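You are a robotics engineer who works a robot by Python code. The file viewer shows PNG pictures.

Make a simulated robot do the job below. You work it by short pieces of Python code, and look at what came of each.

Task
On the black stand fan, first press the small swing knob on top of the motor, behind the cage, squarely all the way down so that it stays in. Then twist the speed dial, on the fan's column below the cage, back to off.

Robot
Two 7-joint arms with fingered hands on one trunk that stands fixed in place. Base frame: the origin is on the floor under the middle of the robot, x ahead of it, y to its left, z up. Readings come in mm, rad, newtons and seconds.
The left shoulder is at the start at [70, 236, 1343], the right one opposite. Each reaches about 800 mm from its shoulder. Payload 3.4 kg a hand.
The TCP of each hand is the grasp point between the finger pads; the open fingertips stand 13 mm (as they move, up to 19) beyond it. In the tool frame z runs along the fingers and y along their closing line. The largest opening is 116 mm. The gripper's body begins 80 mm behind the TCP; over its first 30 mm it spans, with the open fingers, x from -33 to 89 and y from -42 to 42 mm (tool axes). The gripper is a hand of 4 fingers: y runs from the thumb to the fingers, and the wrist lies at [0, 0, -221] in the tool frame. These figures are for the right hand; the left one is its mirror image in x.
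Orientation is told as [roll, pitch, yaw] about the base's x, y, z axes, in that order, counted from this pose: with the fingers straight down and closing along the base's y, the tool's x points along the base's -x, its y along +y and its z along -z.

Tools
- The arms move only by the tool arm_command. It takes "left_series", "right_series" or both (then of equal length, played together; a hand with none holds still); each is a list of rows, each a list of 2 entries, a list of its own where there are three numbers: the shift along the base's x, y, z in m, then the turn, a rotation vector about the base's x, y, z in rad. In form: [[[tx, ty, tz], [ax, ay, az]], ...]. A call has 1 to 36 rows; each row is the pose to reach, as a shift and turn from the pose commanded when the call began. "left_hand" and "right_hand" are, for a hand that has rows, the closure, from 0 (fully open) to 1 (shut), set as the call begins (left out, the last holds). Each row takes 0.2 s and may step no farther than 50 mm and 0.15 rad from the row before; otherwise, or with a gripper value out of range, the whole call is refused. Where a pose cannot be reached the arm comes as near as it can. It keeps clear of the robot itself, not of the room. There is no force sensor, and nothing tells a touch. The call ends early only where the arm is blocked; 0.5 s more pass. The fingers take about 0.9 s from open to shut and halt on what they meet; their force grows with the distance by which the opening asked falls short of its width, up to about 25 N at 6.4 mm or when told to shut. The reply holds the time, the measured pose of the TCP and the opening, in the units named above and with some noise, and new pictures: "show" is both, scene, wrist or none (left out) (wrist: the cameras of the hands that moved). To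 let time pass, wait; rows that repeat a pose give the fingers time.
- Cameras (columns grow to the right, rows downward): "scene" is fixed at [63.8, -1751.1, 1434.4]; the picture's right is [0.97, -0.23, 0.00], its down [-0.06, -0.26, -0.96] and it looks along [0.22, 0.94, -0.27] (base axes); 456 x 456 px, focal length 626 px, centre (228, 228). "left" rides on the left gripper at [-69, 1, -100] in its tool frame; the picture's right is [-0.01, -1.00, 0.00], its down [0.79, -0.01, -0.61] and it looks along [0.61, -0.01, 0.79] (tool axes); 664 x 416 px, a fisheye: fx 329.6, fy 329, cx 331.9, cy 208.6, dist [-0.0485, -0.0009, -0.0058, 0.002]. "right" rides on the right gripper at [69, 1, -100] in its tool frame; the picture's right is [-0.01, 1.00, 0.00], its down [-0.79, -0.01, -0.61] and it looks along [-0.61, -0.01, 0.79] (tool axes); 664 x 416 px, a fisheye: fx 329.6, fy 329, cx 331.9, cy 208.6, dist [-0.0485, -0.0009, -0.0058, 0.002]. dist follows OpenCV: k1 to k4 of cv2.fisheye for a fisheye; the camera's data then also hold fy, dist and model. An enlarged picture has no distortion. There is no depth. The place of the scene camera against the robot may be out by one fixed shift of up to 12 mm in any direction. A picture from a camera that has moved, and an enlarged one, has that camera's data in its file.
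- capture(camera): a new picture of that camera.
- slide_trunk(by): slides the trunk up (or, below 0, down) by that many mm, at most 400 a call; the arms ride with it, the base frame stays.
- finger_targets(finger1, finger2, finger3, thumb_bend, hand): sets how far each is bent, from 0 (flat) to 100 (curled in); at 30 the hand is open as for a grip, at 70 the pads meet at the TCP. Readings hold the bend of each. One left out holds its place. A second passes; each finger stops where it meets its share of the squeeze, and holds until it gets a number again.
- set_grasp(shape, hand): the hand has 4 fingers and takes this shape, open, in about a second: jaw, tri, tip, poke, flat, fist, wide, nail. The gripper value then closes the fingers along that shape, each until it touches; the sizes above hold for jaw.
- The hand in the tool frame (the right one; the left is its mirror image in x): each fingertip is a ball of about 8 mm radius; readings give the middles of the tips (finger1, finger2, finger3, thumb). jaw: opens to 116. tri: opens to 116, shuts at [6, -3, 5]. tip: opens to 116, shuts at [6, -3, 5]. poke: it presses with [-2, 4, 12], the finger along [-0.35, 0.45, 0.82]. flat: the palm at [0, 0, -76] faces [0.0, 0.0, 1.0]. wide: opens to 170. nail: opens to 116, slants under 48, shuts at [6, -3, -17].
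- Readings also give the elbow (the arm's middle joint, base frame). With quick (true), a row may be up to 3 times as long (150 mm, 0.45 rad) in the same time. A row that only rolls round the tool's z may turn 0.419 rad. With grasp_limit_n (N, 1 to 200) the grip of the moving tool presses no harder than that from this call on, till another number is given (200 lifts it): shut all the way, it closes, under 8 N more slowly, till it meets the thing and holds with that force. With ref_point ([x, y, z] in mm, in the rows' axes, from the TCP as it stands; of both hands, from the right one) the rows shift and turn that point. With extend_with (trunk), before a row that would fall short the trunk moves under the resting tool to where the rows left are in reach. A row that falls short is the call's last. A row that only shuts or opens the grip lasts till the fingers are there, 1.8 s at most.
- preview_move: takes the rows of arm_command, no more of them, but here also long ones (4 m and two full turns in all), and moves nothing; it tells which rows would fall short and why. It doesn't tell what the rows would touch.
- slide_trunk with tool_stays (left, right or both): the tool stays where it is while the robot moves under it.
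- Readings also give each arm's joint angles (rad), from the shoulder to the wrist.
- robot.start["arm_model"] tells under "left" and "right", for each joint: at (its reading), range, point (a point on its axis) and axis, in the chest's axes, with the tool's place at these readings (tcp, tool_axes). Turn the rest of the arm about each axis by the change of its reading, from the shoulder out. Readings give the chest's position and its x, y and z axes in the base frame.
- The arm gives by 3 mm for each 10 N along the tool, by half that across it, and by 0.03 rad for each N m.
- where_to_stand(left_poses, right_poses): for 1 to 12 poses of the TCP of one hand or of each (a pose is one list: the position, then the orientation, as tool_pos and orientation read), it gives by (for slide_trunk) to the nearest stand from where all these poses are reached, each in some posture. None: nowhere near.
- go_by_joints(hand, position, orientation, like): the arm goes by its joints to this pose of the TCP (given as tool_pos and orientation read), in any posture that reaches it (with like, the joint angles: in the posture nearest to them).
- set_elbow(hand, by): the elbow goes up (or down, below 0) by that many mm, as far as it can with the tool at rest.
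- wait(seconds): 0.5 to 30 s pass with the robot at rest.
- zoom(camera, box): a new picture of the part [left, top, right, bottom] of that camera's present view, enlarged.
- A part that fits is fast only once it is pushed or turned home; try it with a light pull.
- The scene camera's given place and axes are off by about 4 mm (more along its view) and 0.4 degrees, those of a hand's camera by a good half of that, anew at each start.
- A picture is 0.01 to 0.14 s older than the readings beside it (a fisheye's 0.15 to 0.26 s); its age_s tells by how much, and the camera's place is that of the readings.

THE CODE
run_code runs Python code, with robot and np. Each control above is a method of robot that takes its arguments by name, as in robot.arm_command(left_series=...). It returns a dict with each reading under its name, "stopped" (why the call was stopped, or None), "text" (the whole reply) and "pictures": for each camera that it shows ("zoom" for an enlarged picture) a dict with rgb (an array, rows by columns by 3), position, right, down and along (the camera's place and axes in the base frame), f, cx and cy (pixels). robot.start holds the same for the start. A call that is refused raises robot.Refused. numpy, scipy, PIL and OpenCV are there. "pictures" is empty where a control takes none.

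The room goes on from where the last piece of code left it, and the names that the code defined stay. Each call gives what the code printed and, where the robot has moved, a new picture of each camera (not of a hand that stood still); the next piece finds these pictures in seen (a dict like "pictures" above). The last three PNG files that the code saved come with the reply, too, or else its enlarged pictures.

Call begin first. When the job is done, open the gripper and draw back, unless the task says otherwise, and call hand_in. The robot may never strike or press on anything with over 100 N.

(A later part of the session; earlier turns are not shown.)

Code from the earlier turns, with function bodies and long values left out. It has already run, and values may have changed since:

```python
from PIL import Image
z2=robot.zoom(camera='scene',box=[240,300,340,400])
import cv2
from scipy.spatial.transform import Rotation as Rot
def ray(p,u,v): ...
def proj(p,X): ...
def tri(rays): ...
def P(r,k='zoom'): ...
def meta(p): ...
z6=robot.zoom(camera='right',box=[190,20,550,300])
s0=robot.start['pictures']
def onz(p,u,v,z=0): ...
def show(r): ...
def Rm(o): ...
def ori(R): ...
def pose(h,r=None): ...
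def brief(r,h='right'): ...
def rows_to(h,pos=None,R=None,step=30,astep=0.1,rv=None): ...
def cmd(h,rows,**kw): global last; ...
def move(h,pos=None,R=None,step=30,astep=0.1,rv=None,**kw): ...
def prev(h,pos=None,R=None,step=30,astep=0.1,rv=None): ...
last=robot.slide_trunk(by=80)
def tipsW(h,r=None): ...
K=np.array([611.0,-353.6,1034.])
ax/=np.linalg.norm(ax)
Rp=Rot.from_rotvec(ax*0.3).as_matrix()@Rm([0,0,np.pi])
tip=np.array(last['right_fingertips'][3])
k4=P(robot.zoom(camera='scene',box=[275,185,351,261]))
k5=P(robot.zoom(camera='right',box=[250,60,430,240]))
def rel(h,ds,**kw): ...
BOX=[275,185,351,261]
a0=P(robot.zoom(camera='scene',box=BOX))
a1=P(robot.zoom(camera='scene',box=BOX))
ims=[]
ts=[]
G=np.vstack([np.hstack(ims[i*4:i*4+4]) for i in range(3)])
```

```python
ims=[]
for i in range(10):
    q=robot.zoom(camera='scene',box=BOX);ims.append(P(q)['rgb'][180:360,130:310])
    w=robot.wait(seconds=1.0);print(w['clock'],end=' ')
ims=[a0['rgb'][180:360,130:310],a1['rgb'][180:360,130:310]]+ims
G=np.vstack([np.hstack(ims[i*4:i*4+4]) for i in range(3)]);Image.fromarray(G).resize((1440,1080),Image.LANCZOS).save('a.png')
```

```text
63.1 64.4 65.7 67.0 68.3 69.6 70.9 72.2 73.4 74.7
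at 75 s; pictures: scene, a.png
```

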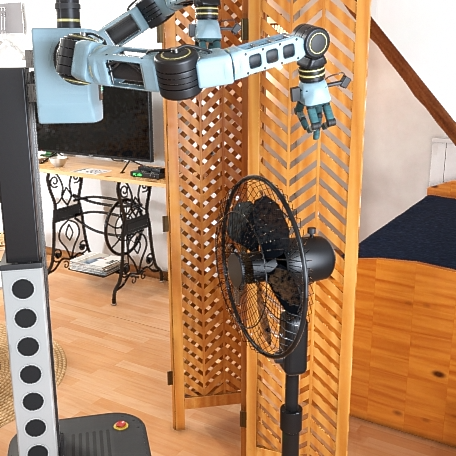

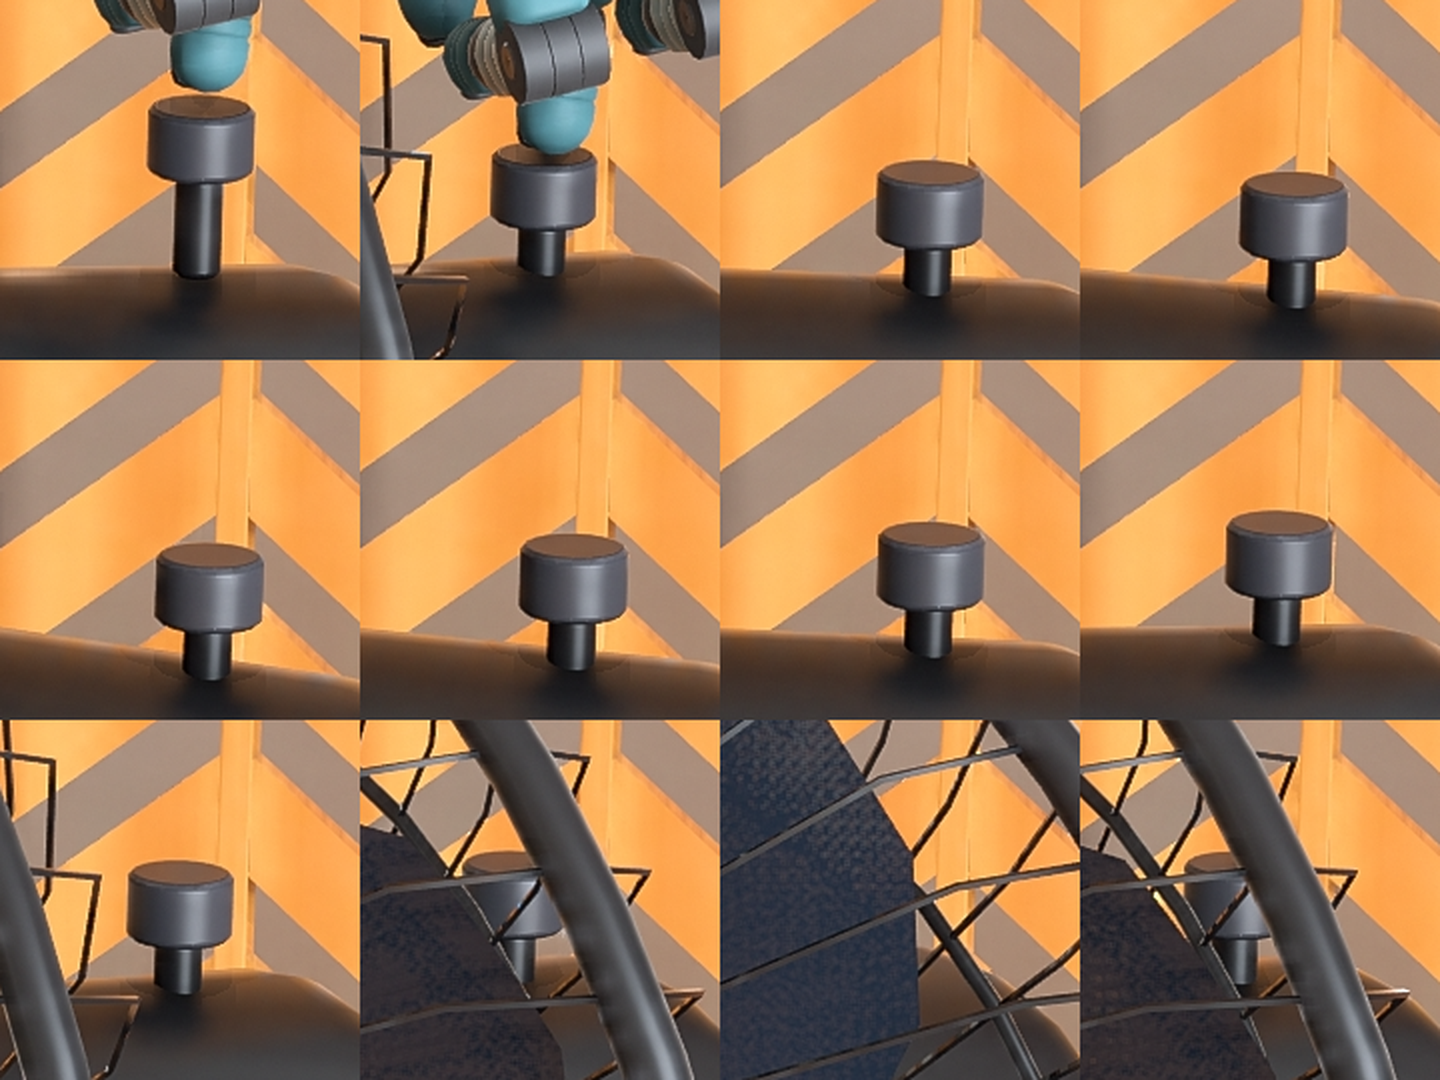

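```python
r=rel('right',[[0,0,-z] for z in (30,60,90,120,145,160)])
T=15.3
def until(t):
    while True:
        c=robot.wait(seconds=0.5)['clock']
        if t-c<0.75: return c
        if t-c>2.0: robot.wait(seconds=min(30,t-c-1.5))
tz=68.5
while tz<r['clock']+3: tz+=T
c=until(tz-0.2)
b=robot.zoom(camera='scene',box=BOX);print(tz,c,b['text'])
b0=P(b)
Image.fromarray(np.hstack([a0['rgb'],b0['rgb']])).save('a.png')
```

```text
t 78.6 stopped None pos [609.1, -356.0, 1093.1] ori [-0.233, 0.183, 3.123] w 0.0 
  q [1.096, 0.796, -1.101, 0.981, -1.691, 1.274, -1.492] elbow [261.0, -410.7, 1342.4] chest 1427.2 
  tips [[18.7, 13.2, -20.7], [-18.6, 13.0, -21.3], [-18.3, -13.0, -21.0], [0.9, 0.1, 5.5]] [73.0, 73.0, 73.0, 27.0]
83.8 82.9 6.00 times; it has an f, cx and cy of its own
at 83 s; pictures: scene, right, a.png
```

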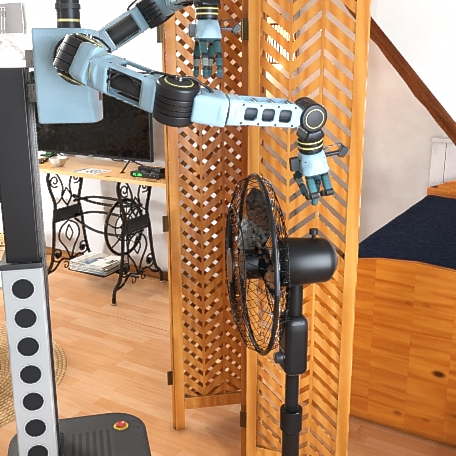

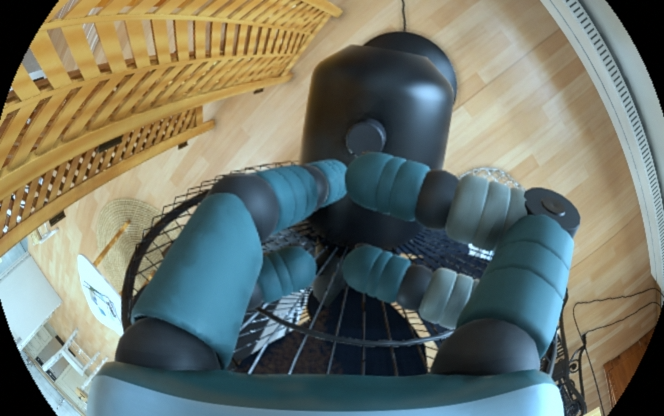

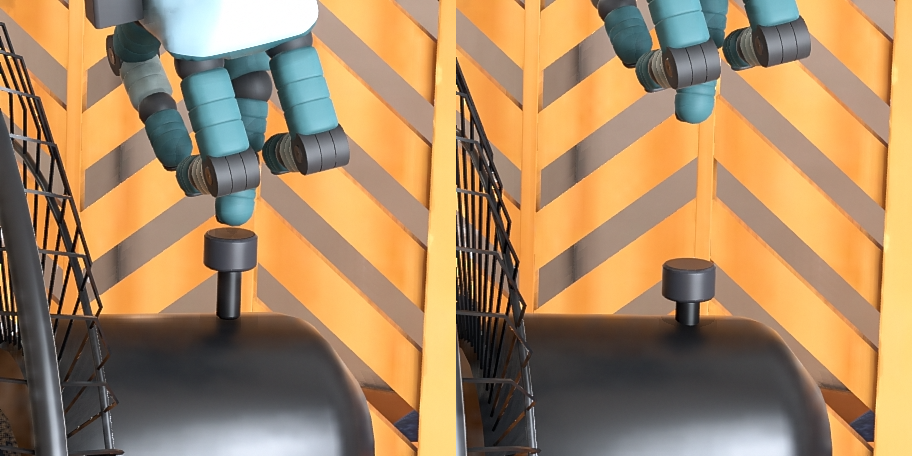

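```python
c=robot.wait(seconds=0.5)['clock']
while tz<c+5: tz+=T
c=until(tz-2.0)
t0=c+0.1
zs=[-15,-30,-45,-52,-56,-59,-62,-64,-64,-64,-58,-45,-25,0,30,60]
ds=[]
for i,zz in enumerate(zs,1):
    t=t0+0.2*i+0.33
    ds.append([0,1.4+6.5*np.clip(t-tz,-1.5,1.2),zz])
print(tz,c,np.round(ds,1).tolist())
r=rel('right',ds)
r=rel('right',[[0,0,z] for z in (35,70,105)])
tz+=T
c=until(tz-0.2)
b1=P(robot.zoom(camera='scene',box=BOX));print(c,tz)
Image.fromarray(np.hstack([x['rgb'][180:360,130:310] for x in (a0,b0,b1)])).resize((1620,540),Image.LANCZOS).save('a.png')
```

```text
99.1 96.4 [[0.0, -8.4, -15.0], [0.0, -8.4, -30.0], [0.0, -8.4, -45.0], [0.0, -8.2, -52.0], [0.0, -6.9, -56.0], [0.0, -5.6, -59.0], [0.0, -4.3, -62.0], [0.0, -3.0, -64.0], [0.0, -1.7, -64.0], [0.0, -0.4, -64.0], [0.0, 0.9, -58.0], [0.0, 2.2, -45.0], [0.0, 3.5, -25.0], [0.0, 4.8, 0.0], [0.0, 6.1, 30.0], [0.0, 7.4, 60.0]]
t 100.4 stopped None pos [607.9, -346.5, 1153.2] ori [-0.233, 0.185, 3.121] w 0.0 
  q [1.178, 0.85, -1.089, 1.107, -1.688, 1.384, -1.398] elbow [260.6, -423.2, 1362.4] chest 1427.4 
  tips [[18.7, 13.2, -20.7], [-18.6, 13.0, -21.3], [-18.3, -13.0, -21.0], [0.9, 0.1, 5.5]] [73.0, 73.0, 73.0, 27.0]
t 101.8 stopped None pos [606.9, -347.3, 1258.7] ori [-0.233, 0.185, 3.121] w 0.0 
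  q [1.368, 0.852, -1.051, 1.119, -1.67, 1.602, -1.351] elbow [270.9, -428.5, 1403.1] chest 1427.4 
  tips [[18.7, 13.2, -20.7], [-18.6, 13.0, -21.3], [-18.3, -13.0, -21.0], [0.9, 0.1, 5.5]] [73.0, 73.0, 73.0, 27.0]
113.5 114.39999999999999
at 114 s; pictures: scene, right, a.png
```

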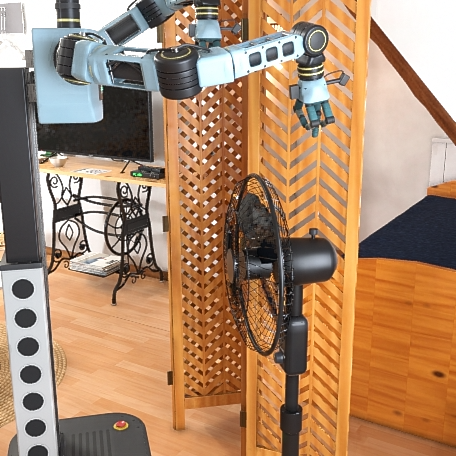

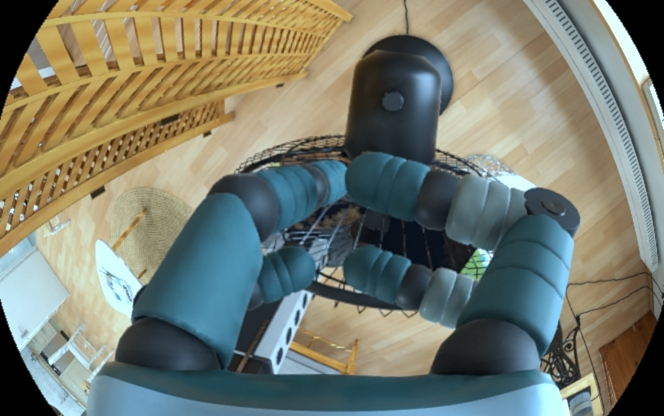

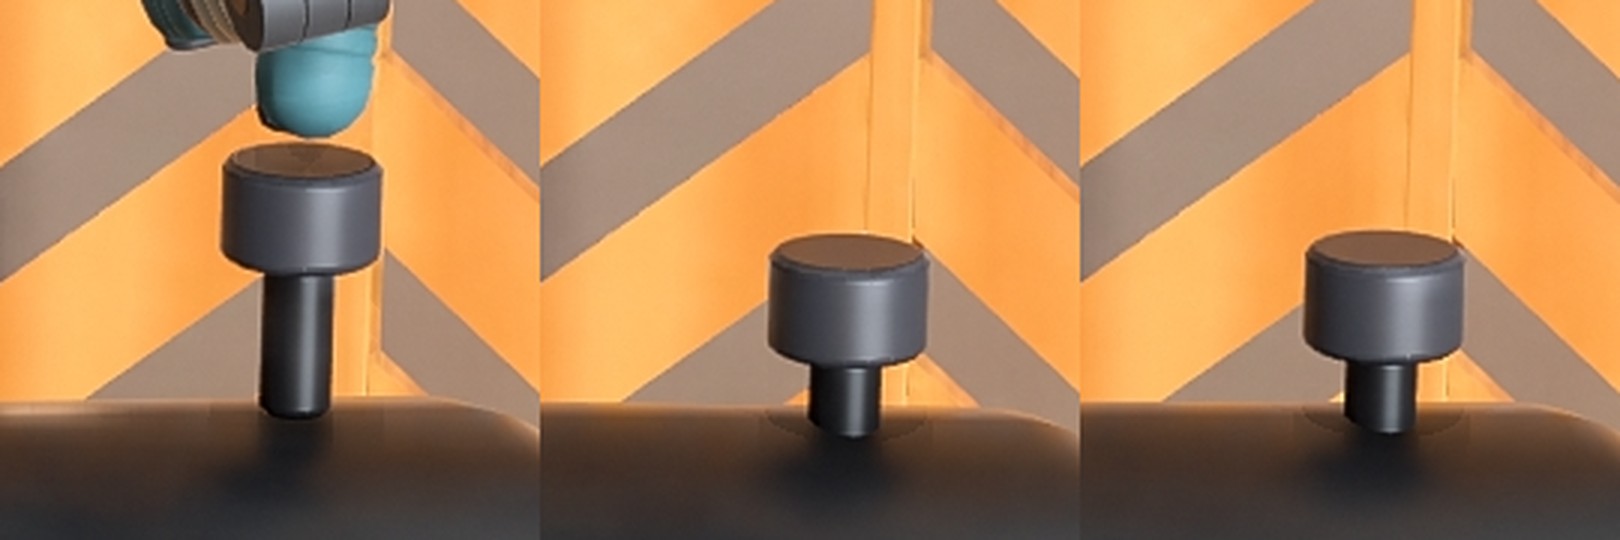

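```python
print('magazine',tri([ray(P(z6),38,45),ray(s0['left'],517,96)]))
Rf=Rm([0,-np.pi/2,0]);print(Rf.round(2))
q=robot.where_to_stand(right_poses=[[530,-353,678,0,-1.5707,0],[300,-353,650,0,-1.5707,0]]);print(q['text'])
_=prev('left',[300,60,1390])
_=prev('right',[330,-450,1300],R=Rm([0,-0.3,0.1]),astep=0.12)
```

```text
magazine (array([ 212.99559645, -733.08172929,  406.41323185]), [4.4, 4.4])
[[-0.  0.  1.]
 [ 0.  1.  0.]
 [-1.  0. -0.]]
by: -400.0
every row is in reach
left fingertips at the last pose, as now bent (base frame): [[317.0, 129.0, 1386.0], [279.0, 129.0, 1386.0], [280.0, -3.0, 1386.0], [318.0, -3.0, 1386.0]]
every row is in reach
right fingertips at the last pose, as now bent (base frame): [[307.0, -439.0, 1314.0], [343.0, -435.0, 1326.0], [345.0, -461.0, 1326.0], [333.0, -450.0, 1294.0]]
at 116 s; pictures: scene
```

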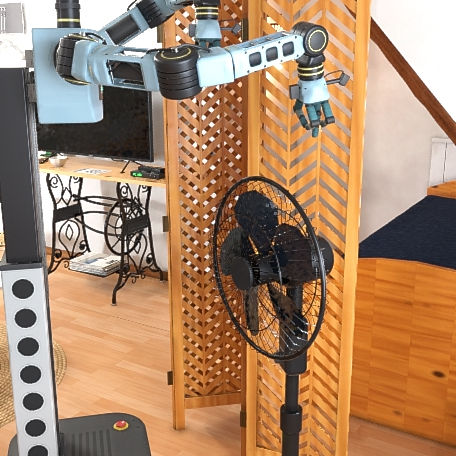

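```python
r=move('left',[290,70,1390])
r=move('right',[330,-460,1300],R=Rm([0,0,0.1]),astep=0.12)
_=prev('right',[220,-480,1200],R=Rm([0,0,0.0]))
_=prev('right',[220,-480,900],R=Rm([0,0,0.0]))
```

```text
t 120.9 stopped None pos [289.3, 72.8, 1391.1] ori [0.001, 0.003, 0.001] w 115.8 
  q [2.246, 0.635, -1.531, 2.147, -0.876, 1.635, -0.024] elbow [251.7, 377.4, 1575.6] chest 1427.6 
  tips [[-18.8, 66.7, 5.1], [19.5, 66.5, 4.9], [18.9, -65.7, 5.0], [-18.7, -65.9, 5.2]] [30.0, 30.0, 30.0, 30.0]
t 126.8 stopped None pos [332.2, -459.3, 1299.7] ori [-0.004, -0.004, 0.102] w 0.0 
  q [1.173, 1.82, -0.922, 2.032, -1.37, 1.756, 1.728] elbow [34.8, -505.9, 1459.7] chest 1427.3 
  tips [[18.7, 13.2, -20.7], [-18.6, 13.0, -21.3], [-18.3, -13.0, -21.0], [0.9, 0.1, 5.5]] [73.0, 73.0, 73.0, 27.0]
every row is in reach
right fingertips at the last pose, as now bent (base frame): [[201.0, -468.0, 1221.0], [239.0, -468.0, 1221.0], [239.0, -494.0, 1221.0], [219.0, -481.0, 1194.0]]
every row is in reach
right fingertips at the last pose, as now bent (base frame): [[201.0, -468.0, 921.0], [239.0, -468.0, 921.0], [239.0, -494.0, 921.0], [219.0, -481.0, 894.0]]
at 127 s; pictures: scene, right, left
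```

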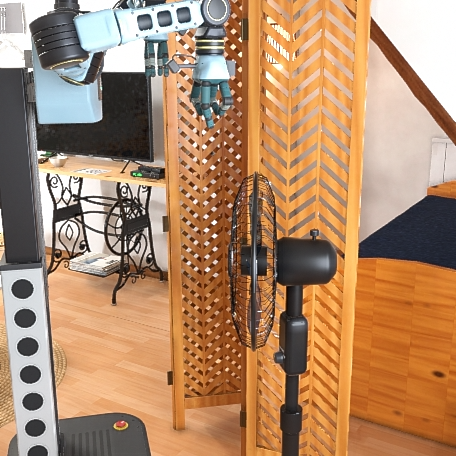

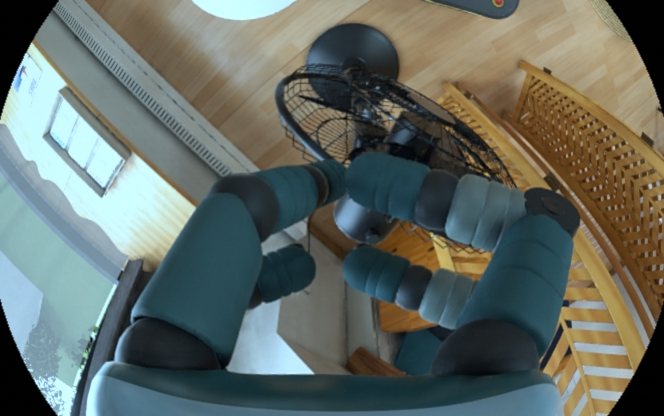

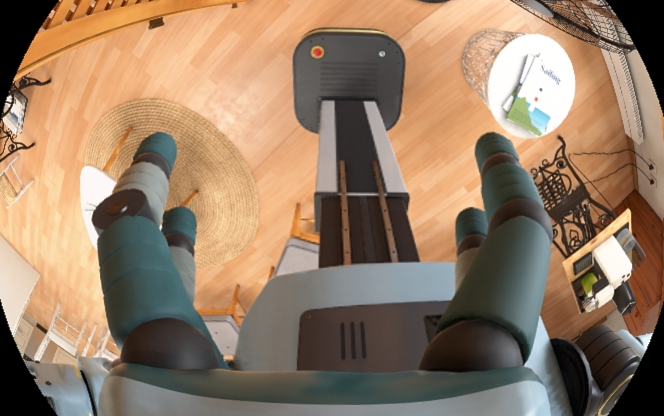

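```python
r=move('right',[230,-480,1200],R=Rm([0,0,0.0]))
r=move('right',[220,-480,950],R=Rm([0,0,0.0]))
last=robot.set_grasp(shape='jaw',hand='right')
_=prev('right',[300,-450,980],R=Rm([0,-1.0,0.0]))
```

```text
t 130.9 stopped None pos [230.8, -481.2, 1200.2] ori [-0.003, 0.007, -0.002] w 0.0 
  q [1.176, 2.255, -1.365, 2.297, -1.456, 1.335, 1.627] elbow [-66.8, -465.2, 1491.1] chest 1428.6 
  tips [[18.7, 13.2, -20.7], [-18.6, 13.0, -21.3], [-18.3, -13.0, -21.0], [0.9, 0.1, 5.5]] [73.0, 73.0, 73.0, 27.0]
t 134.2 stopped None pos [218.4, -480.5, 950.3] ori [0.004, 0.0, -0.001] w 0.0 
  q [0.96, 1.721, -1.965, 1.908, -1.92, 0.606, 1.923] elbow [51.6, -509.9, 1426.1] chest 1428.2 
  tips [[18.7, 13.2, -20.7], [-18.6, 13.0, -21.3], [-18.3, -13.0, -21.0], [0.9, 0.1, 5.5]] [73.0, 73.0, 73.0, 27.0]
right hand would fall short: row 7, 8, 9, 10, 11 (row 7: joint 3, 5 at its end (1 is at the shoulder); short by 10.0 mm and 0.122 rad; another posture of the arm reaches the last pose; with extend_with the robot looks for a place from which the rows are in reach)
right fingertips at the last pose, as now bent (base frame): [[294.0, -384.0, 961.0], [315.0, -385.0, 993.0], [315.0, -513.0, 993.0], [295.0, -515.0, 962.0]]
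at 135 s; pictures: scene, right
```

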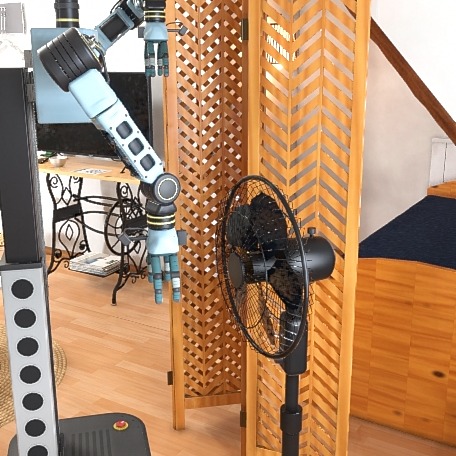

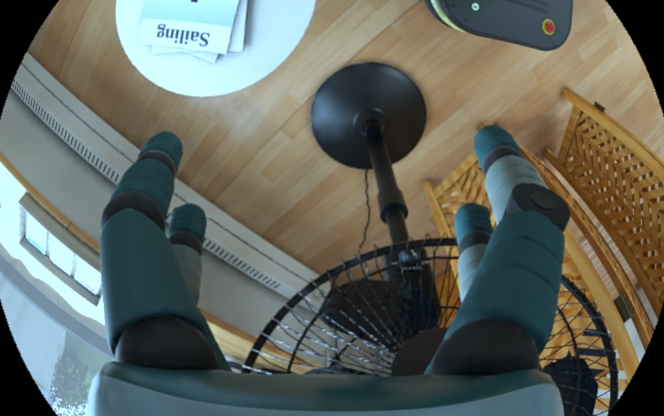

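```python
AM=robot.start['arm_model']
def fk(h,q,chest):
    m=AM[h];Rr=np.eye(3);t=np.zeros(3);pts=[]
    for a,p,ax,qq in zip(m['at'],m['point'],m['axis'],q):
        p=np.array(p);ax=np.array(ax)/np.linalg.norm(ax)
        pts.append(Rr@p+t)
        Rj=Rot.from_rotvec(ax*(qq-a)).as_matrix()
        t=Rr@(p-Rj@p)+t;Rr=Rr@Rj
    c=np.array(chest)
    return Rr@np.array(m['tcp'])+t+c,Rr@np.array(m['tool_axes']).T,np.array(pts)+c
print(fk('right',last['right_joint angles'],last['chest position']))
last=robot.set_elbow(hand='right',by=-180);brief(last)
last=robot.slide_trunk(by=-330);brief(last)
```

```text
(array([ 218.87407484, -478.4747417 ,  953.11484941]), array([[-0.99998256,  0.00235102,  0.00644809],
       [ 0.00236772,  1.00000058,  0.00106233],
       [-0.00644525,  0.00107716, -0.99998869]]), array([[  69.8       , -169.2       , 1428.8       ],
       [  69.80660619, -236.09999845, 1428.90081722],
       [  59.80298809, -317.22994104, 1435.97542254],
       [  51.77747966, -510.4965485 , 1428.43024844],
       [ 105.96637471, -519.39487554, 1343.41581773],
       [ 217.42679602, -478.72925503, 1174.51223047],
       [ 217.78336524, -478.71739388, 1119.51266031]]))
t 138.9 stopped None pos [218.8, -480.9, 950.3] ori [0.004, 0.0, -0.001] w 116.0 
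  q [1.63, 1.847, -2.501, 1.916, -1.974, 0.77, 1.822] elbow [10.8, -504.8, 1396.4] chest 1424.8 
  tips [[19.4, 65.8, 4.5], [-18.7, 66.2, 4.2], [-18.5, -65.7, 4.3], [19.1, -65.8, 5.4]] [30.0, 30.0, 30.0, 27.0]
t 143.6 stopped None pos [219.5, -477.8, 620.0] ori [0.004, 0.0, -0.001] w 116.0 
  q [1.679, 1.852, -2.548, 1.908, -1.983, 0.771, 1.819] elbow [11.1, -502.6, 1066.4] chest 1097.9 
  tips [[19.4, 65.8, 4.5], [-18.7, 66.2, 4.2], [-18.5, -65.7, 4.3], [19.1, -65.8, 5.4]] [30.0, 30.0, 30.0, 27.0]
at 144 s; pictures: scene, right, left
```

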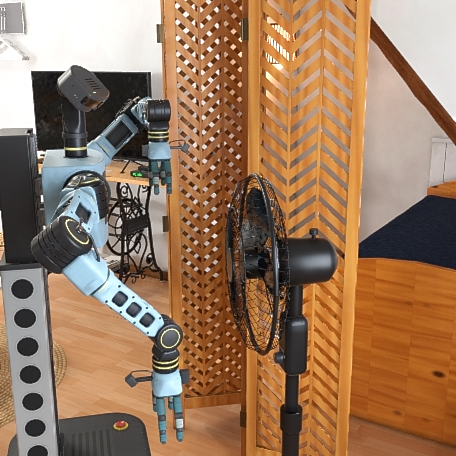

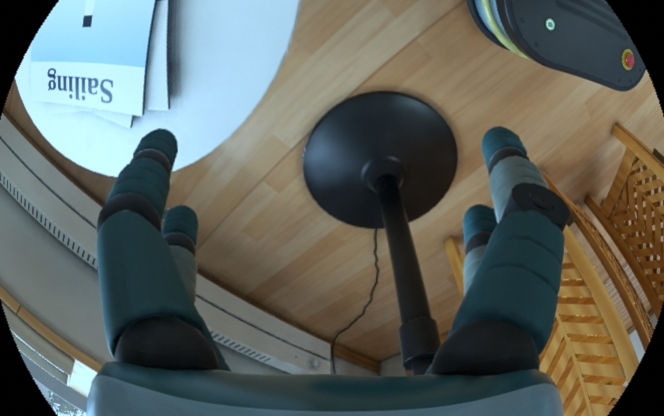

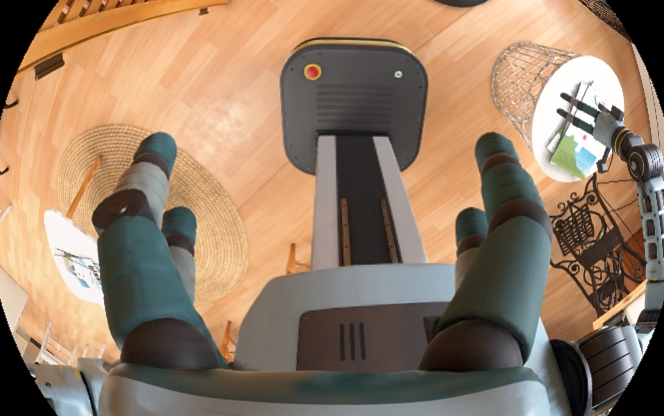

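```python
from scipy.optimize import least_squares
def ik(h,pos,R,chest,q0,w=0.02):
    lo,hi=np.array(AM[h]['range']).T
    q0=np.array(q0,float)
    def f(q):
        p,Rr,_=fk(h,q,chest)
        return np.r_[(p-pos)/100,Rot.from_matrix(Rr@R.T).as_rotvec()*3,w*(q-q0)]
    s=least_squares(f,np.clip(q0,lo+.06,hi-.06),bounds=(lo+.05,hi-.05))
    return s.x,np.linalg.norm(s.fun[:6])
def sweepdist(X):
    rr=np.hypot(X[0]-571,X[1]+353)
    zz=np.linspace(711,1161,60);rs=np.sqrt(np.maximum(0,225**2-(zz-936)**2)+135**2)
    return np.min(np.hypot(np.maximum(rr-rs,0),X[2]-zz))
ch=last['chest position'];qn=np.array(last['right_joint angles'])
for tgt,pit in (([330,-420,600],-1.2),([380,-400,590],-1.57),([300,-450,620],-0.8)):
  for q0 in ([-0.5,0.4,0,1.5,0,0.5,0],[-0.5,0.4,0,1.5,-1.5,0.5,1.5],[-0.5,0.6,0,1.5,-2.5,-0.5,2.5]):
    q,e=ik('right',np.array(tgt),Rm([0,pit,0]),ch,q0)
    path=[fk('right',qn+(q-qn)*s,ch) for s in np.linspace(0,1,21)]
    print(tgt,q.round(2),round(e,3),'elb',path[-1][2][3].round(),'minsweep',round(min(min(sweepdist(p[0]),sweepdist(p[2][5])) for p in path)),'minz',round(min(p[0][2] for p in path)))
```

```text
[330, -420, 600] [-0.71  0.29  0.3   1.5  -0.44  0.44 -0.79] 0.0 elb [ -80. -322.  885.] minsweep 0 minz 600
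[330, -420, 600] [-0.75  0.79 -0.18  1.5  -2.21 -0.56  1.42] 0.0 elb [ -44. -424.  935.] minsweep 45 minz 600
[330, -420, 600] [-0.76  0.54  0.07  1.5  -2.81 -0.42  1.8 ] 0.0 elb [ -72. -377.  910.] minsweep 5 minz 600
[380, -400, 590] [-0.32  0.22  0.24  0.92 -0.2   0.97 -1.17] 0.001 elb [  12. -301.  838.] minsweep 1 minz 590
[380, -400, 590] [-0.28  0.58 -0.47  0.92 -2.43 -1.06  1.6 ] 0.001 elb [  29. -373.  865.] minsweep 14 minz 590
[380, -400, 590] [-0.33  0.43 -0.15  0.92 -2.81 -0.99  1.75] 0.0 elb [  14. -344.  853.] minsweep 1 minz 590
[300, -450, 620] [-0.85  0.33  0.48  1.84 -1.93  0.49  0.76] 0.001 elb [-105. -335.  911.] minsweep 0 minz 620
[300, -450, 620] [-0.98  0.58  0.35  1.84 -1.94  0.25  1.02] 0.0 elb [-100. -393.  951.] minsweep 2 minz 620
[300, -450, 620] [-1.07  0.82  0.24  1.84 -2.81  0.07  2.09] 0.0 elb [ -77. -439.  987.] minsweep 34 minz 612
at 144 s; pictures: none, as the robot has not moved
```

```python
for tgt,pit in (([220,-478,620],0),([240,-478,620],-0.3),([260,-470,620],-0.5)):
  for q0 in ([-0.9,1.2,0.2,1.9,-2,0.7,1.8],[-0.5,1.3,-0.3,1.9,-2,0.7,1.8],[-0.9,0.9,0.2,1.9,-2,0.7,1.8]):
    q,e=ik('right',np.array(tgt),Rm([0,pit,0]),ch,q0)
    path=[fk('right',qn+(q-qn)*s,ch) for s in np.linspace(0,1,21)]
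    print(tgt,q.round(2),round(e,3),'elb',path[-1][2][3].round(),'minsweep',round(min(min(sweepdist(p[0]),sweepdist(p[2][5])) for p in path)),'minz',round(min(p[0][2] for p in path)),'mid',path[10][0].round())
```

```text
[220, -478, 620] [-1.1   1.08  0.41  1.89 -2.08  0.98  1.68] 0.0 elb [ -26. -480. 1021.] minsweep 20 minz 608 mid [ 313. -410.  631.]
[220, -478, 620] [-0.5   1.78 -0.67  1.89 -1.84  0.4   2.05] 0.0 elb [ 108. -505. 1123.] minsweep 122 minz 620 mid [ 207. -536.  652.]
[220, -478, 620] [-1.09  1.07  0.41  1.89 -2.09  0.99  1.68] 0.0 elb [ -27. -479. 1020.] minsweep 19 minz 608 mid [ 315. -408.  631.]
[240, -478, 620] [-1.1   0.81  0.48  1.93 -2.18  0.76  1.5 ] 0.0 elb [ -80. -440.  995.] minsweep 7 minz 609 mid [ 356. -323.  627.]
[240, -478, 620] [ 0.26  1.73 -1.47  1.93 -2.81  0.2   2.84] 0.004 elb [  67. -508. 1115.] minsweep 124 minz 620 mid [ 235. -532.  636.]
[240, -478, 620] [-1.1   0.81  0.48  1.93 -2.18  0.76  1.5 ] 0.0 elb [ -80. -440.  995.] minsweep 7 minz 609 mid [ 356. -323.  627.]
[260, -470, 620] [-1.1   0.73  0.44  1.92 -2.18  0.53  1.42] 0.0 elb [ -93. -426.  988.] minsweep 11 minz 612 mid [ 369. -290.  626.]
[260, -470, 620] [-1.1   0.73  0.44  1.92 -2.18  0.53  1.42] 0.0 elb [ -93. -426.  988.] minsweep 11 minz 612 mid [ 369. -290.  626.]
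[260, -470, 620] [-1.1   0.73  0.44  1.92 -2.18  0.53  1.42] 0.0 elb [ -93. -426.  988.] minsweep 11 minz 612 mid [ 369. -290.  626.]
at 144 s; pictures: none, as the robot has not moved
```

```python
last=robot.go_by_joints(hand='right',position=[220,-478,620],orientation=[0,0,0],like=[-0.5,1.78,-0.67,1.89,-1.84,0.4,2.05]);brief(last)
last=robot.set_elbow(hand='right',by=-100);brief(last)
_=prev('right',[380,-400,590],R=Rf)
```

```text
t 149.2 stopped None pos [221.0, -478.4, 620.6] ori [0.002, 0.002, 0.0] w 116.0 
  q [-0.436, 1.77, -0.721, 1.899, -1.874, 0.417, 2.061] elbow [101.9, -506.0, 1125.0] chest 1099.8 
  tips [[19.4, 65.8, 4.5], [-18.7, 66.2, 4.2], [-18.5, -65.7, 4.3], [19.1, -65.8, 5.4]] [30.0, 30.0, 30.0, 27.0]
t 152.2 stopped None pos [220.5, -478.0, 620.3] ori [0.004, 0.002, -0.001] w 116.0 
  q [1.684, 1.838, -2.559, 1.904, -1.984, 0.771, 1.829] elbow [14.7, -504.0, 1066.3] chest 1096.8 
  tips [[19.4, 65.8, 4.5], [-18.7, 66.2, 4.2], [-18.5, -65.7, 4.3], [19.1, -65.8, 5.4]] [30.0, 30.0, 30.0, 27.0]
right hand would fall short: row 5, 6, 7, 8, 9, 10, 11, 12, 13, 14, 15, 16 (row 5: joint 3, 5 at its end (1 is at the shoulder); short by 10.0 mm and 0.087 rad; another posture of the arm reaches the last pose; with extend_with the robot looks for a place from which the rows are in reach)
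right fingertips at the last pose, as now bent (base frame): [[385.0, -334.0, 571.0], [384.0, -334.0, 609.0], [383.0, -466.0, 609.0], [384.0, -466.0, 571.0]]
at 152 s; pictures: scene
```

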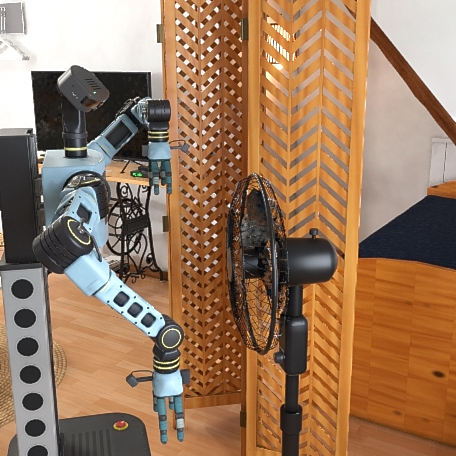

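```python
ch=last['chest position'];qn=np.array(last['right_joint angles'])
qa=np.array([-0.44,1.77,-0.72,1.9,-1.87,0.42,2.06])
def chk(q0,q1,ch):
    path=[fk('right',q0+(q1-q0)*s,ch) for s in np.linspace(0,1,21)]
    return dict(elb=path[-1][2][3].round(),tcp=round(min(sweepdist(p[0]) for p in path)),wr=round(min(sweepdist(p[2][5]) for p in path)),minz=round(min(p[0][2] for p in path)),mid=path[10][0].round())
for tgt,pit in (([300,-420,570],-0.8),([330,-420,580],-1.2),([340,-400,580],-1.4),([260,-420,560],-0.5)):
  for q0 in ([-0.7,0.8,-0.2,1.5,-2.0,-0.5,1.4],[-0.7,0.8,-0.2,1.5,-1.5,0.3,0.8],[-0.7,0.4,0.2,1.5,-0.5,0.5,0]):
    q,e=ik('right',np.array(tgt),Rm([0,pit,0]),ch,q0)
    print(tgt,q.round(2),round(e,3),chk(qa,q,ch))
```

```text
[300, -420, 570] [-0.76  1.13 -0.38  1.71 -1.22 -0.39  0.76] 0.001 {'elb': array([   1., -479.,  989.]), 'tcp': 187, 'wr': 124, 'minz': 570, 'mid': array([ 279., -381.,  583.])}
[300, -420, 570] [-0.86  0.95 -0.15  1.71 -1.19 -0.23  0.56] 0.001 {'elb': array([ -35., -456.,  971.]), 'tcp': 180, 'wr': 124, 'minz': 570, 'mid': array([ 288., -361.,  582.])}
[300, -420, 570] [-0.88  0.75  0.02  1.71 -0.62 -0.08 -0.19] 0.0 {'elb': array([ -66., -423.,  948.]), 'tcp': 162, 'wr': 124, 'minz': 570, 'mid': array([ 303., -331.,  591.])}
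[330, -420, 580] [-0.65  0.81 -0.32  1.4  -2.16 -0.63  1.41] 0.0 {'elb': array([ -27., -427.,  925.]), 'tcp': 165, 'wr': 124, 'minz': 575, 'mid': array([ 325., -405.,  575.])}
[330, -420, 580] [-0.55  0.03  0.56  1.4  -1.04  0.65 -0.5 ] 0.001 {'elb': array([ -52., -260.,  852.]), 'tcp': 92, 'wr': 83, 'minz': 580, 'mid': array([ 391., -336.,  615.])}
[330, -420, 580] [-0.62  0.18  0.39  1.4  -0.7   0.53 -0.67] 0.0 {'elb': array([ -65., -296.,  865.]), 'tcp': 113, 'wr': 102, 'minz': 580, 'mid': array([ 361., -326.,  600.])}
[340, -400, 580] [-0.49  0.68 -0.43  1.19 -2.3  -0.88  1.49] 0.0 {'elb': array([ -12., -399.,  892.]), 'tcp': 157, 'wr': 124, 'minz': 575, 'mid': array([ 348., -422.,  575.])}
[340, -400, 580] [-0.41 -0.04  0.64  1.19 -0.86  0.89 -0.8 ] 0.001 {'elb': array([ -19., -242.,  837.]), 'tcp': 88, 'wr': 74, 'minz': 580, 'mid': array([ 402., -357.,  617.])}
[340, -400, 580] [-0.49  0.09  0.44  1.19 -0.56  0.8  -0.93] 0.0 {'elb': array([ -35., -272.,  845.]), 'tcp': 109, 'wr': 95, 'minz': 580, 'mid': array([ 370., -340.,  598.])}
[260, -420, 560] [-0.51  1.4  -0.75  1.82 -0.52 -0.39  0.37] 0.002 {'elb': array([  55., -502., 1031.]), 'tcp': 199, 'wr': 124, 'minz': 560, 'mid': array([ 259., -391.,  595.])}
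[260, -420, 560] [-0.85  0.44  0.3   1.82 -2.4   0.6   1.29] 0.001 {'elb': array([ -97., -359.,  916.]), 'tcp': 179, 'wr': 111, 'minz': 560, 'mid': array([ 303., -337.,  579.])}
[260, -420, 560] [-0.9   1.19 -0.21  1.82 -0.16 -0.32 -0.21] 0.0 {'elb': array([   3., -488., 1010.]), 'tcp': 180, 'wr': 124, 'minz': 560, 'mid': array([ 280., -358.,  597.])}
at 152 s; pictures: none, as the robot has not moved
```

```python
last=robot.go_by_joints(hand='right',position=[220,-478,620],orientation=[0,0,0],like=qa.tolist());brief(last)
last=robot.go_by_joints(hand='right',position=[300,-420,570],orientation=[0,-0.8,0],like=[-0.88,0.75,0.02,1.71,-0.62,-0.08,-0.19]);brief(last)
_=prev('right',[370,-360,600],R=Rm([0,-1.35,0]))
```

```text
t 157.8 stopped None pos [220.6, -478.5, 620.7] ori [0.002, 0.002, -0.001] w 116.0 
  q [-0.442, 1.768, -0.716, 1.897, -1.878, 0.421, 2.066] elbow [107.7, -506.5, 1124.1] chest 1100.7 
  tips [[19.4, 65.8, 4.5], [-18.7, 66.2, 4.2], [-18.5, -65.7, 4.3], [19.1, -65.8, 5.4]] [30.0, 30.0, 30.0, 27.0]
t 160.4 stopped None pos [300.6, -419.6, 569.2] ori [0.003, -0.8, 0.003] w 116.0 
  q [-0.881, 0.763, 0.021, 1.71, -0.733, -0.079, -0.079] elbow [-64.2, -426.5, 950.5] chest 1098.0 
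  tips [[19.4, 65.8, 4.5], [-18.9, 66.0, 4.4], [-18.2, -66.2, 5.2], [19.1, -65.8, 5.4]] [30.0, 30.0, 30.0, 27.0]
every row is in reach
right fingertips at the last pose, as now bent (base frame): [[370.0, -294.0, 581.0], [379.0, -294.0, 618.0], [378.0, -426.0, 618.0], [370.0, -426.0, 581.0]]
at 161 s; pictures: scene, right
```

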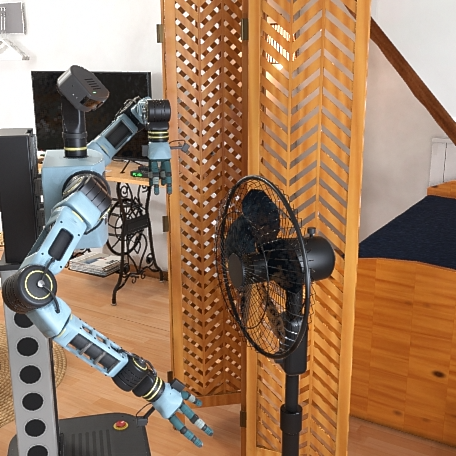

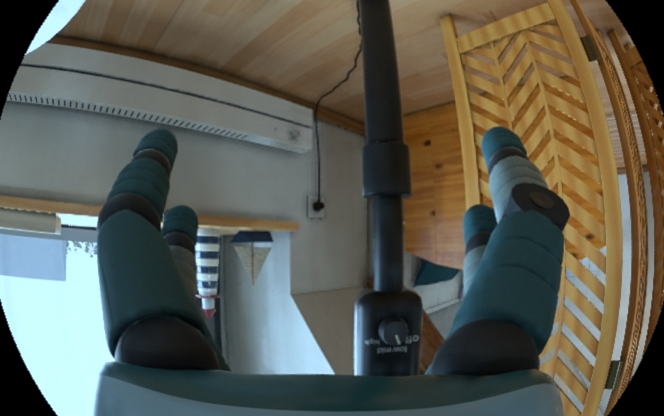

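```python
D=np.array([522,-353.,682])
def zat(cam,X,half):
    p=robot.capture(camera=cam)['pictures'][cam];u,v=proj(p,X);H,W=p['rgb'].shape[:2]
    l=int(np.clip(u-half,0,W-2*half));t=int(np.clip(v-half,0,H-2*half))
    return P(robot.zoom(camera=cam,box=[l,t,l+2*half,t+2*half]))
d1=zat('right',D,45)
r=move('right',[420,-355,620],R=Rm([0,-1.35,0]))
d2=zat('right',D,70)
d3=P(robot.zoom(camera='scene',box=[245,320,321,396]))
```

```text
t 165.0 stopped None pos [418.7, -355.4, 619.6] ori [0.018, -1.351, -0.02] w 116.0 
  q [-0.449, -0.014, 0.386, 1.485, -0.881, 0.496, -0.67] elbow [-26.0, -245.1, 838.7] chest 1098.4 
  tips [[19.4, 65.8, 4.5], [-18.9, 66.0, 4.4], [-18.2, -66.2, 5.2], [19.1, -65.8, 5.4]] [30.0, 30.0, 30.0, 27.0]
at 166 s; pictures: scene, right, 125_zoom.png, 128_zoom.png, 129_zoom.png
```

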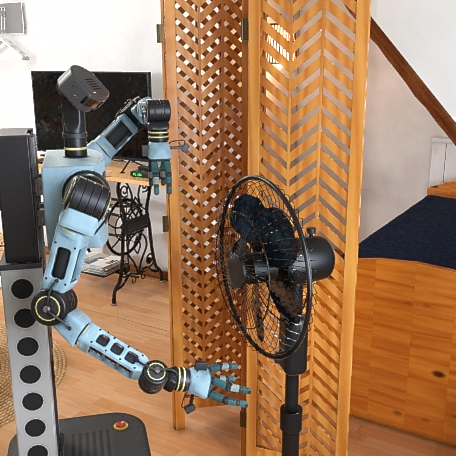

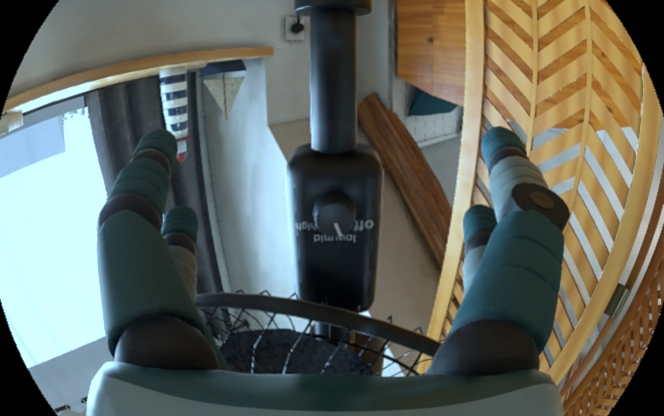

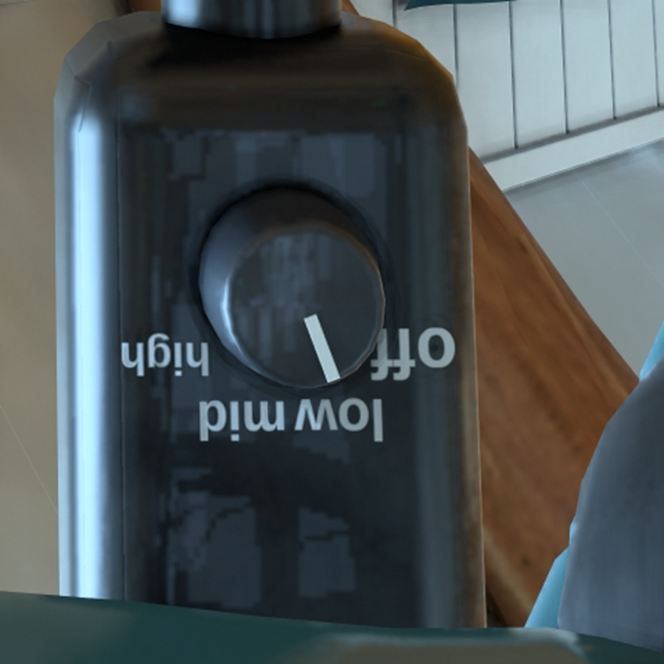

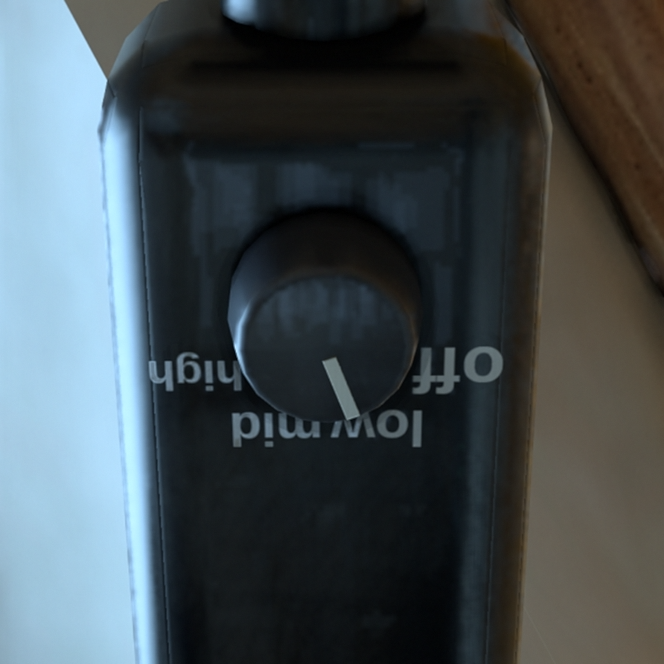

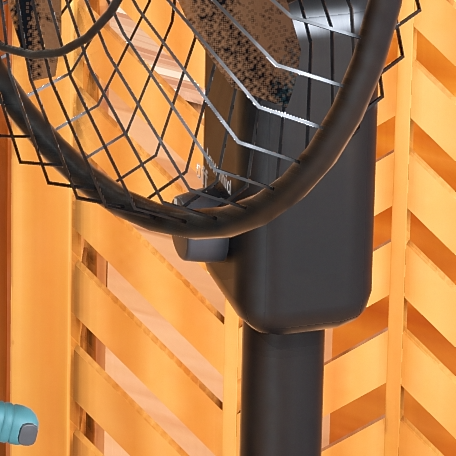

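```python
pi_=tri([ray(d1,310,316),ray(d2,330,360)]);po=tri([ray(d1,334,380),ray(d2,353,418)])
print('pointer in',pi_,'out',po)
fc=tri([ray(d1,301,303),ray(d2,326,346)]);print('face',fc)
print('face w scene',tri([ray(d1,301,303),ray(d2,326,346),ray(P(z2),163,264)]))
print('o of off',tri([ray(d1,436,349),ray(d2,483,364)]))
print('l of low top',tri([ray(d1,379,441),ray(d2,418,446)]))
print('d of mid top',tri([ray(d1,203,441),ray(d2,236,447)]))
def onx(p,u,v,x):
    o,d=ray(p,u,v);return o+d*(x-o[0])/d[0]
def rectify(p,x,yc=-353,zc=684,half=45,s=7):
    n=2*half*s;yy=yc+half-np.arange(n)/s;zz=zc+half-np.arange(n)/s
    Y,Z=np.meshgrid(yy,zz);d=np.stack([np.full_like(Y,x),Y,Z],-1)-p['position']
    u=p['cx']+p['f']*(d@p['right'])/(d@p['along']);v=p['cy']+p['f']*(d@p['down'])/(d@p['along'])
    return cv2.remap(p['rgb'],u.astype('f4'),v.astype('f4'),cv2.INTER_CUBIC)
G=np.vstack([np.hstack([rectify(d1,po[0][0]),rectify(d2,po[0][0])]),np.hstack([rectify(d1,po[0][0]+17),rectify(d2,po[0][0]+17)])])
G=(255*(G/255.)**0.6).astype('u1')
Image.fromarray(G).save('a.png')
```

```text
pointer in (array([ 516.9448039 , -353.75544678,  684.04399614]), [0.4, 0.4]) out (array([ 516.66925946, -350.08976448,  694.48827016]), [0.3, 0.3])
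face (array([ 519.70992002, -354.53316284,  682.78830503]), [0.6, 0.6])
face w scene (array([ 522.11108256, -355.09088101,  682.44575682]), [0.7, 2.1, 2.8])
o of off (array([ 536.38172447, -327.24488099,  695.29164297]), [0.3, 0.3])
l of low top (array([ 535.64536405, -338.31741541,  711.01848126]), [0.4, 0.4])
d of mid top (array([ 535.15002556, -370.34317468,  710.62077845]), [0.3, 0.3])
at 166 s; pictures: a.png
```

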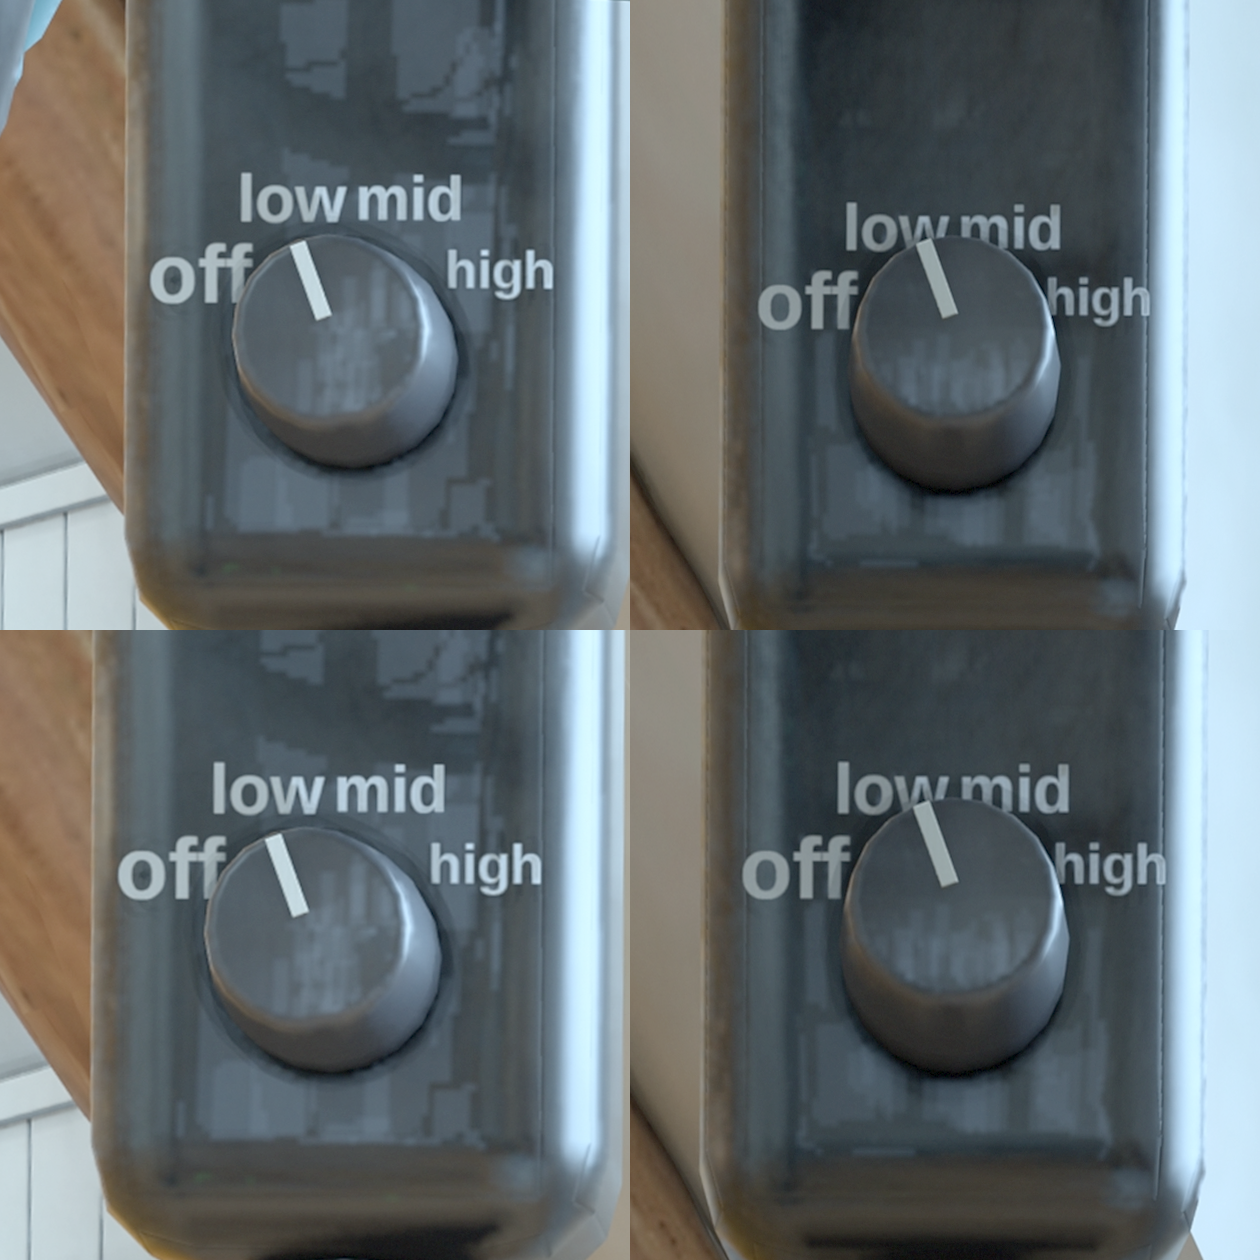

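```python
def ony(p,u,v,y):
    o,d=ray(p,u,v);return o+d*(y-o[1])/d[1]
print('rim bottom',ony(P(z2),125,259,-353)+[-3,0,4])
r=move('right',[400,-400,610],R=Rm([0,-1.45,0]))
last=robot.slide_trunk(by=-190,tool_stays='right');brief(last)
last=robot.set_grasp(shape='tip',hand='right');brief(last)
z=robot.zoom(camera='scene',box=[160,320,290,450])
```

```text
rim bottom [ 498.81231758 -353.          688.18478091]
t 168.6 stopped None pos [401.5, -398.2, 612.3] ori [-0.016, -1.452, 0.008] w 116.0 
  q [-0.365, 0.017, 0.527, 1.262, -0.775, 0.754, -0.794] elbow [-6.2, -256.6, 833.1] chest 1098.4 
  tips [[19.4, 65.8, 4.5], [-18.9, 66.0, 4.4], [-18.2, -66.2, 5.2], [19.1, -65.8, 5.4]] [30.0, 30.0, 30.0, 27.0]
t 172.2 stopped None pos [400.1, -400.4, 610.8] ori [-0.016, -1.447, 0.011] w 116.0 
  q [-0.833, 0.272, 0.443, 2.121, -0.874, 0.215, -0.218] elbow [-106.2, -320.5, 713.4] chest 909.6 
  tips [[19.4, 65.8, 4.5], [-18.9, 66.0, 4.4], [-18.2, -66.2, 5.2], [19.1, -65.8, 5.4]] [30.0, 30.0, 30.0, 27.0]
t 173.2 stopped None pos [400.1, -400.4, 610.5] ori [-0.016, -1.447, 0.013] w 116.0 
  q [-0.831, 0.271, 0.443, 2.119, -0.874, 0.216, -0.22] elbow [-105.8, -319.4, 712.4] chest 909.6 
  tips [[19.4, 65.8, 4.5], [-18.9, 66.0, 4.4], [-18.2, -66.2, 5.2], [19.1, -65.8, 5.4]] [30.0, 30.0, 30.0, 27.0]
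at 174 s; pictures: scene, right, left, 134_zoom.png
```

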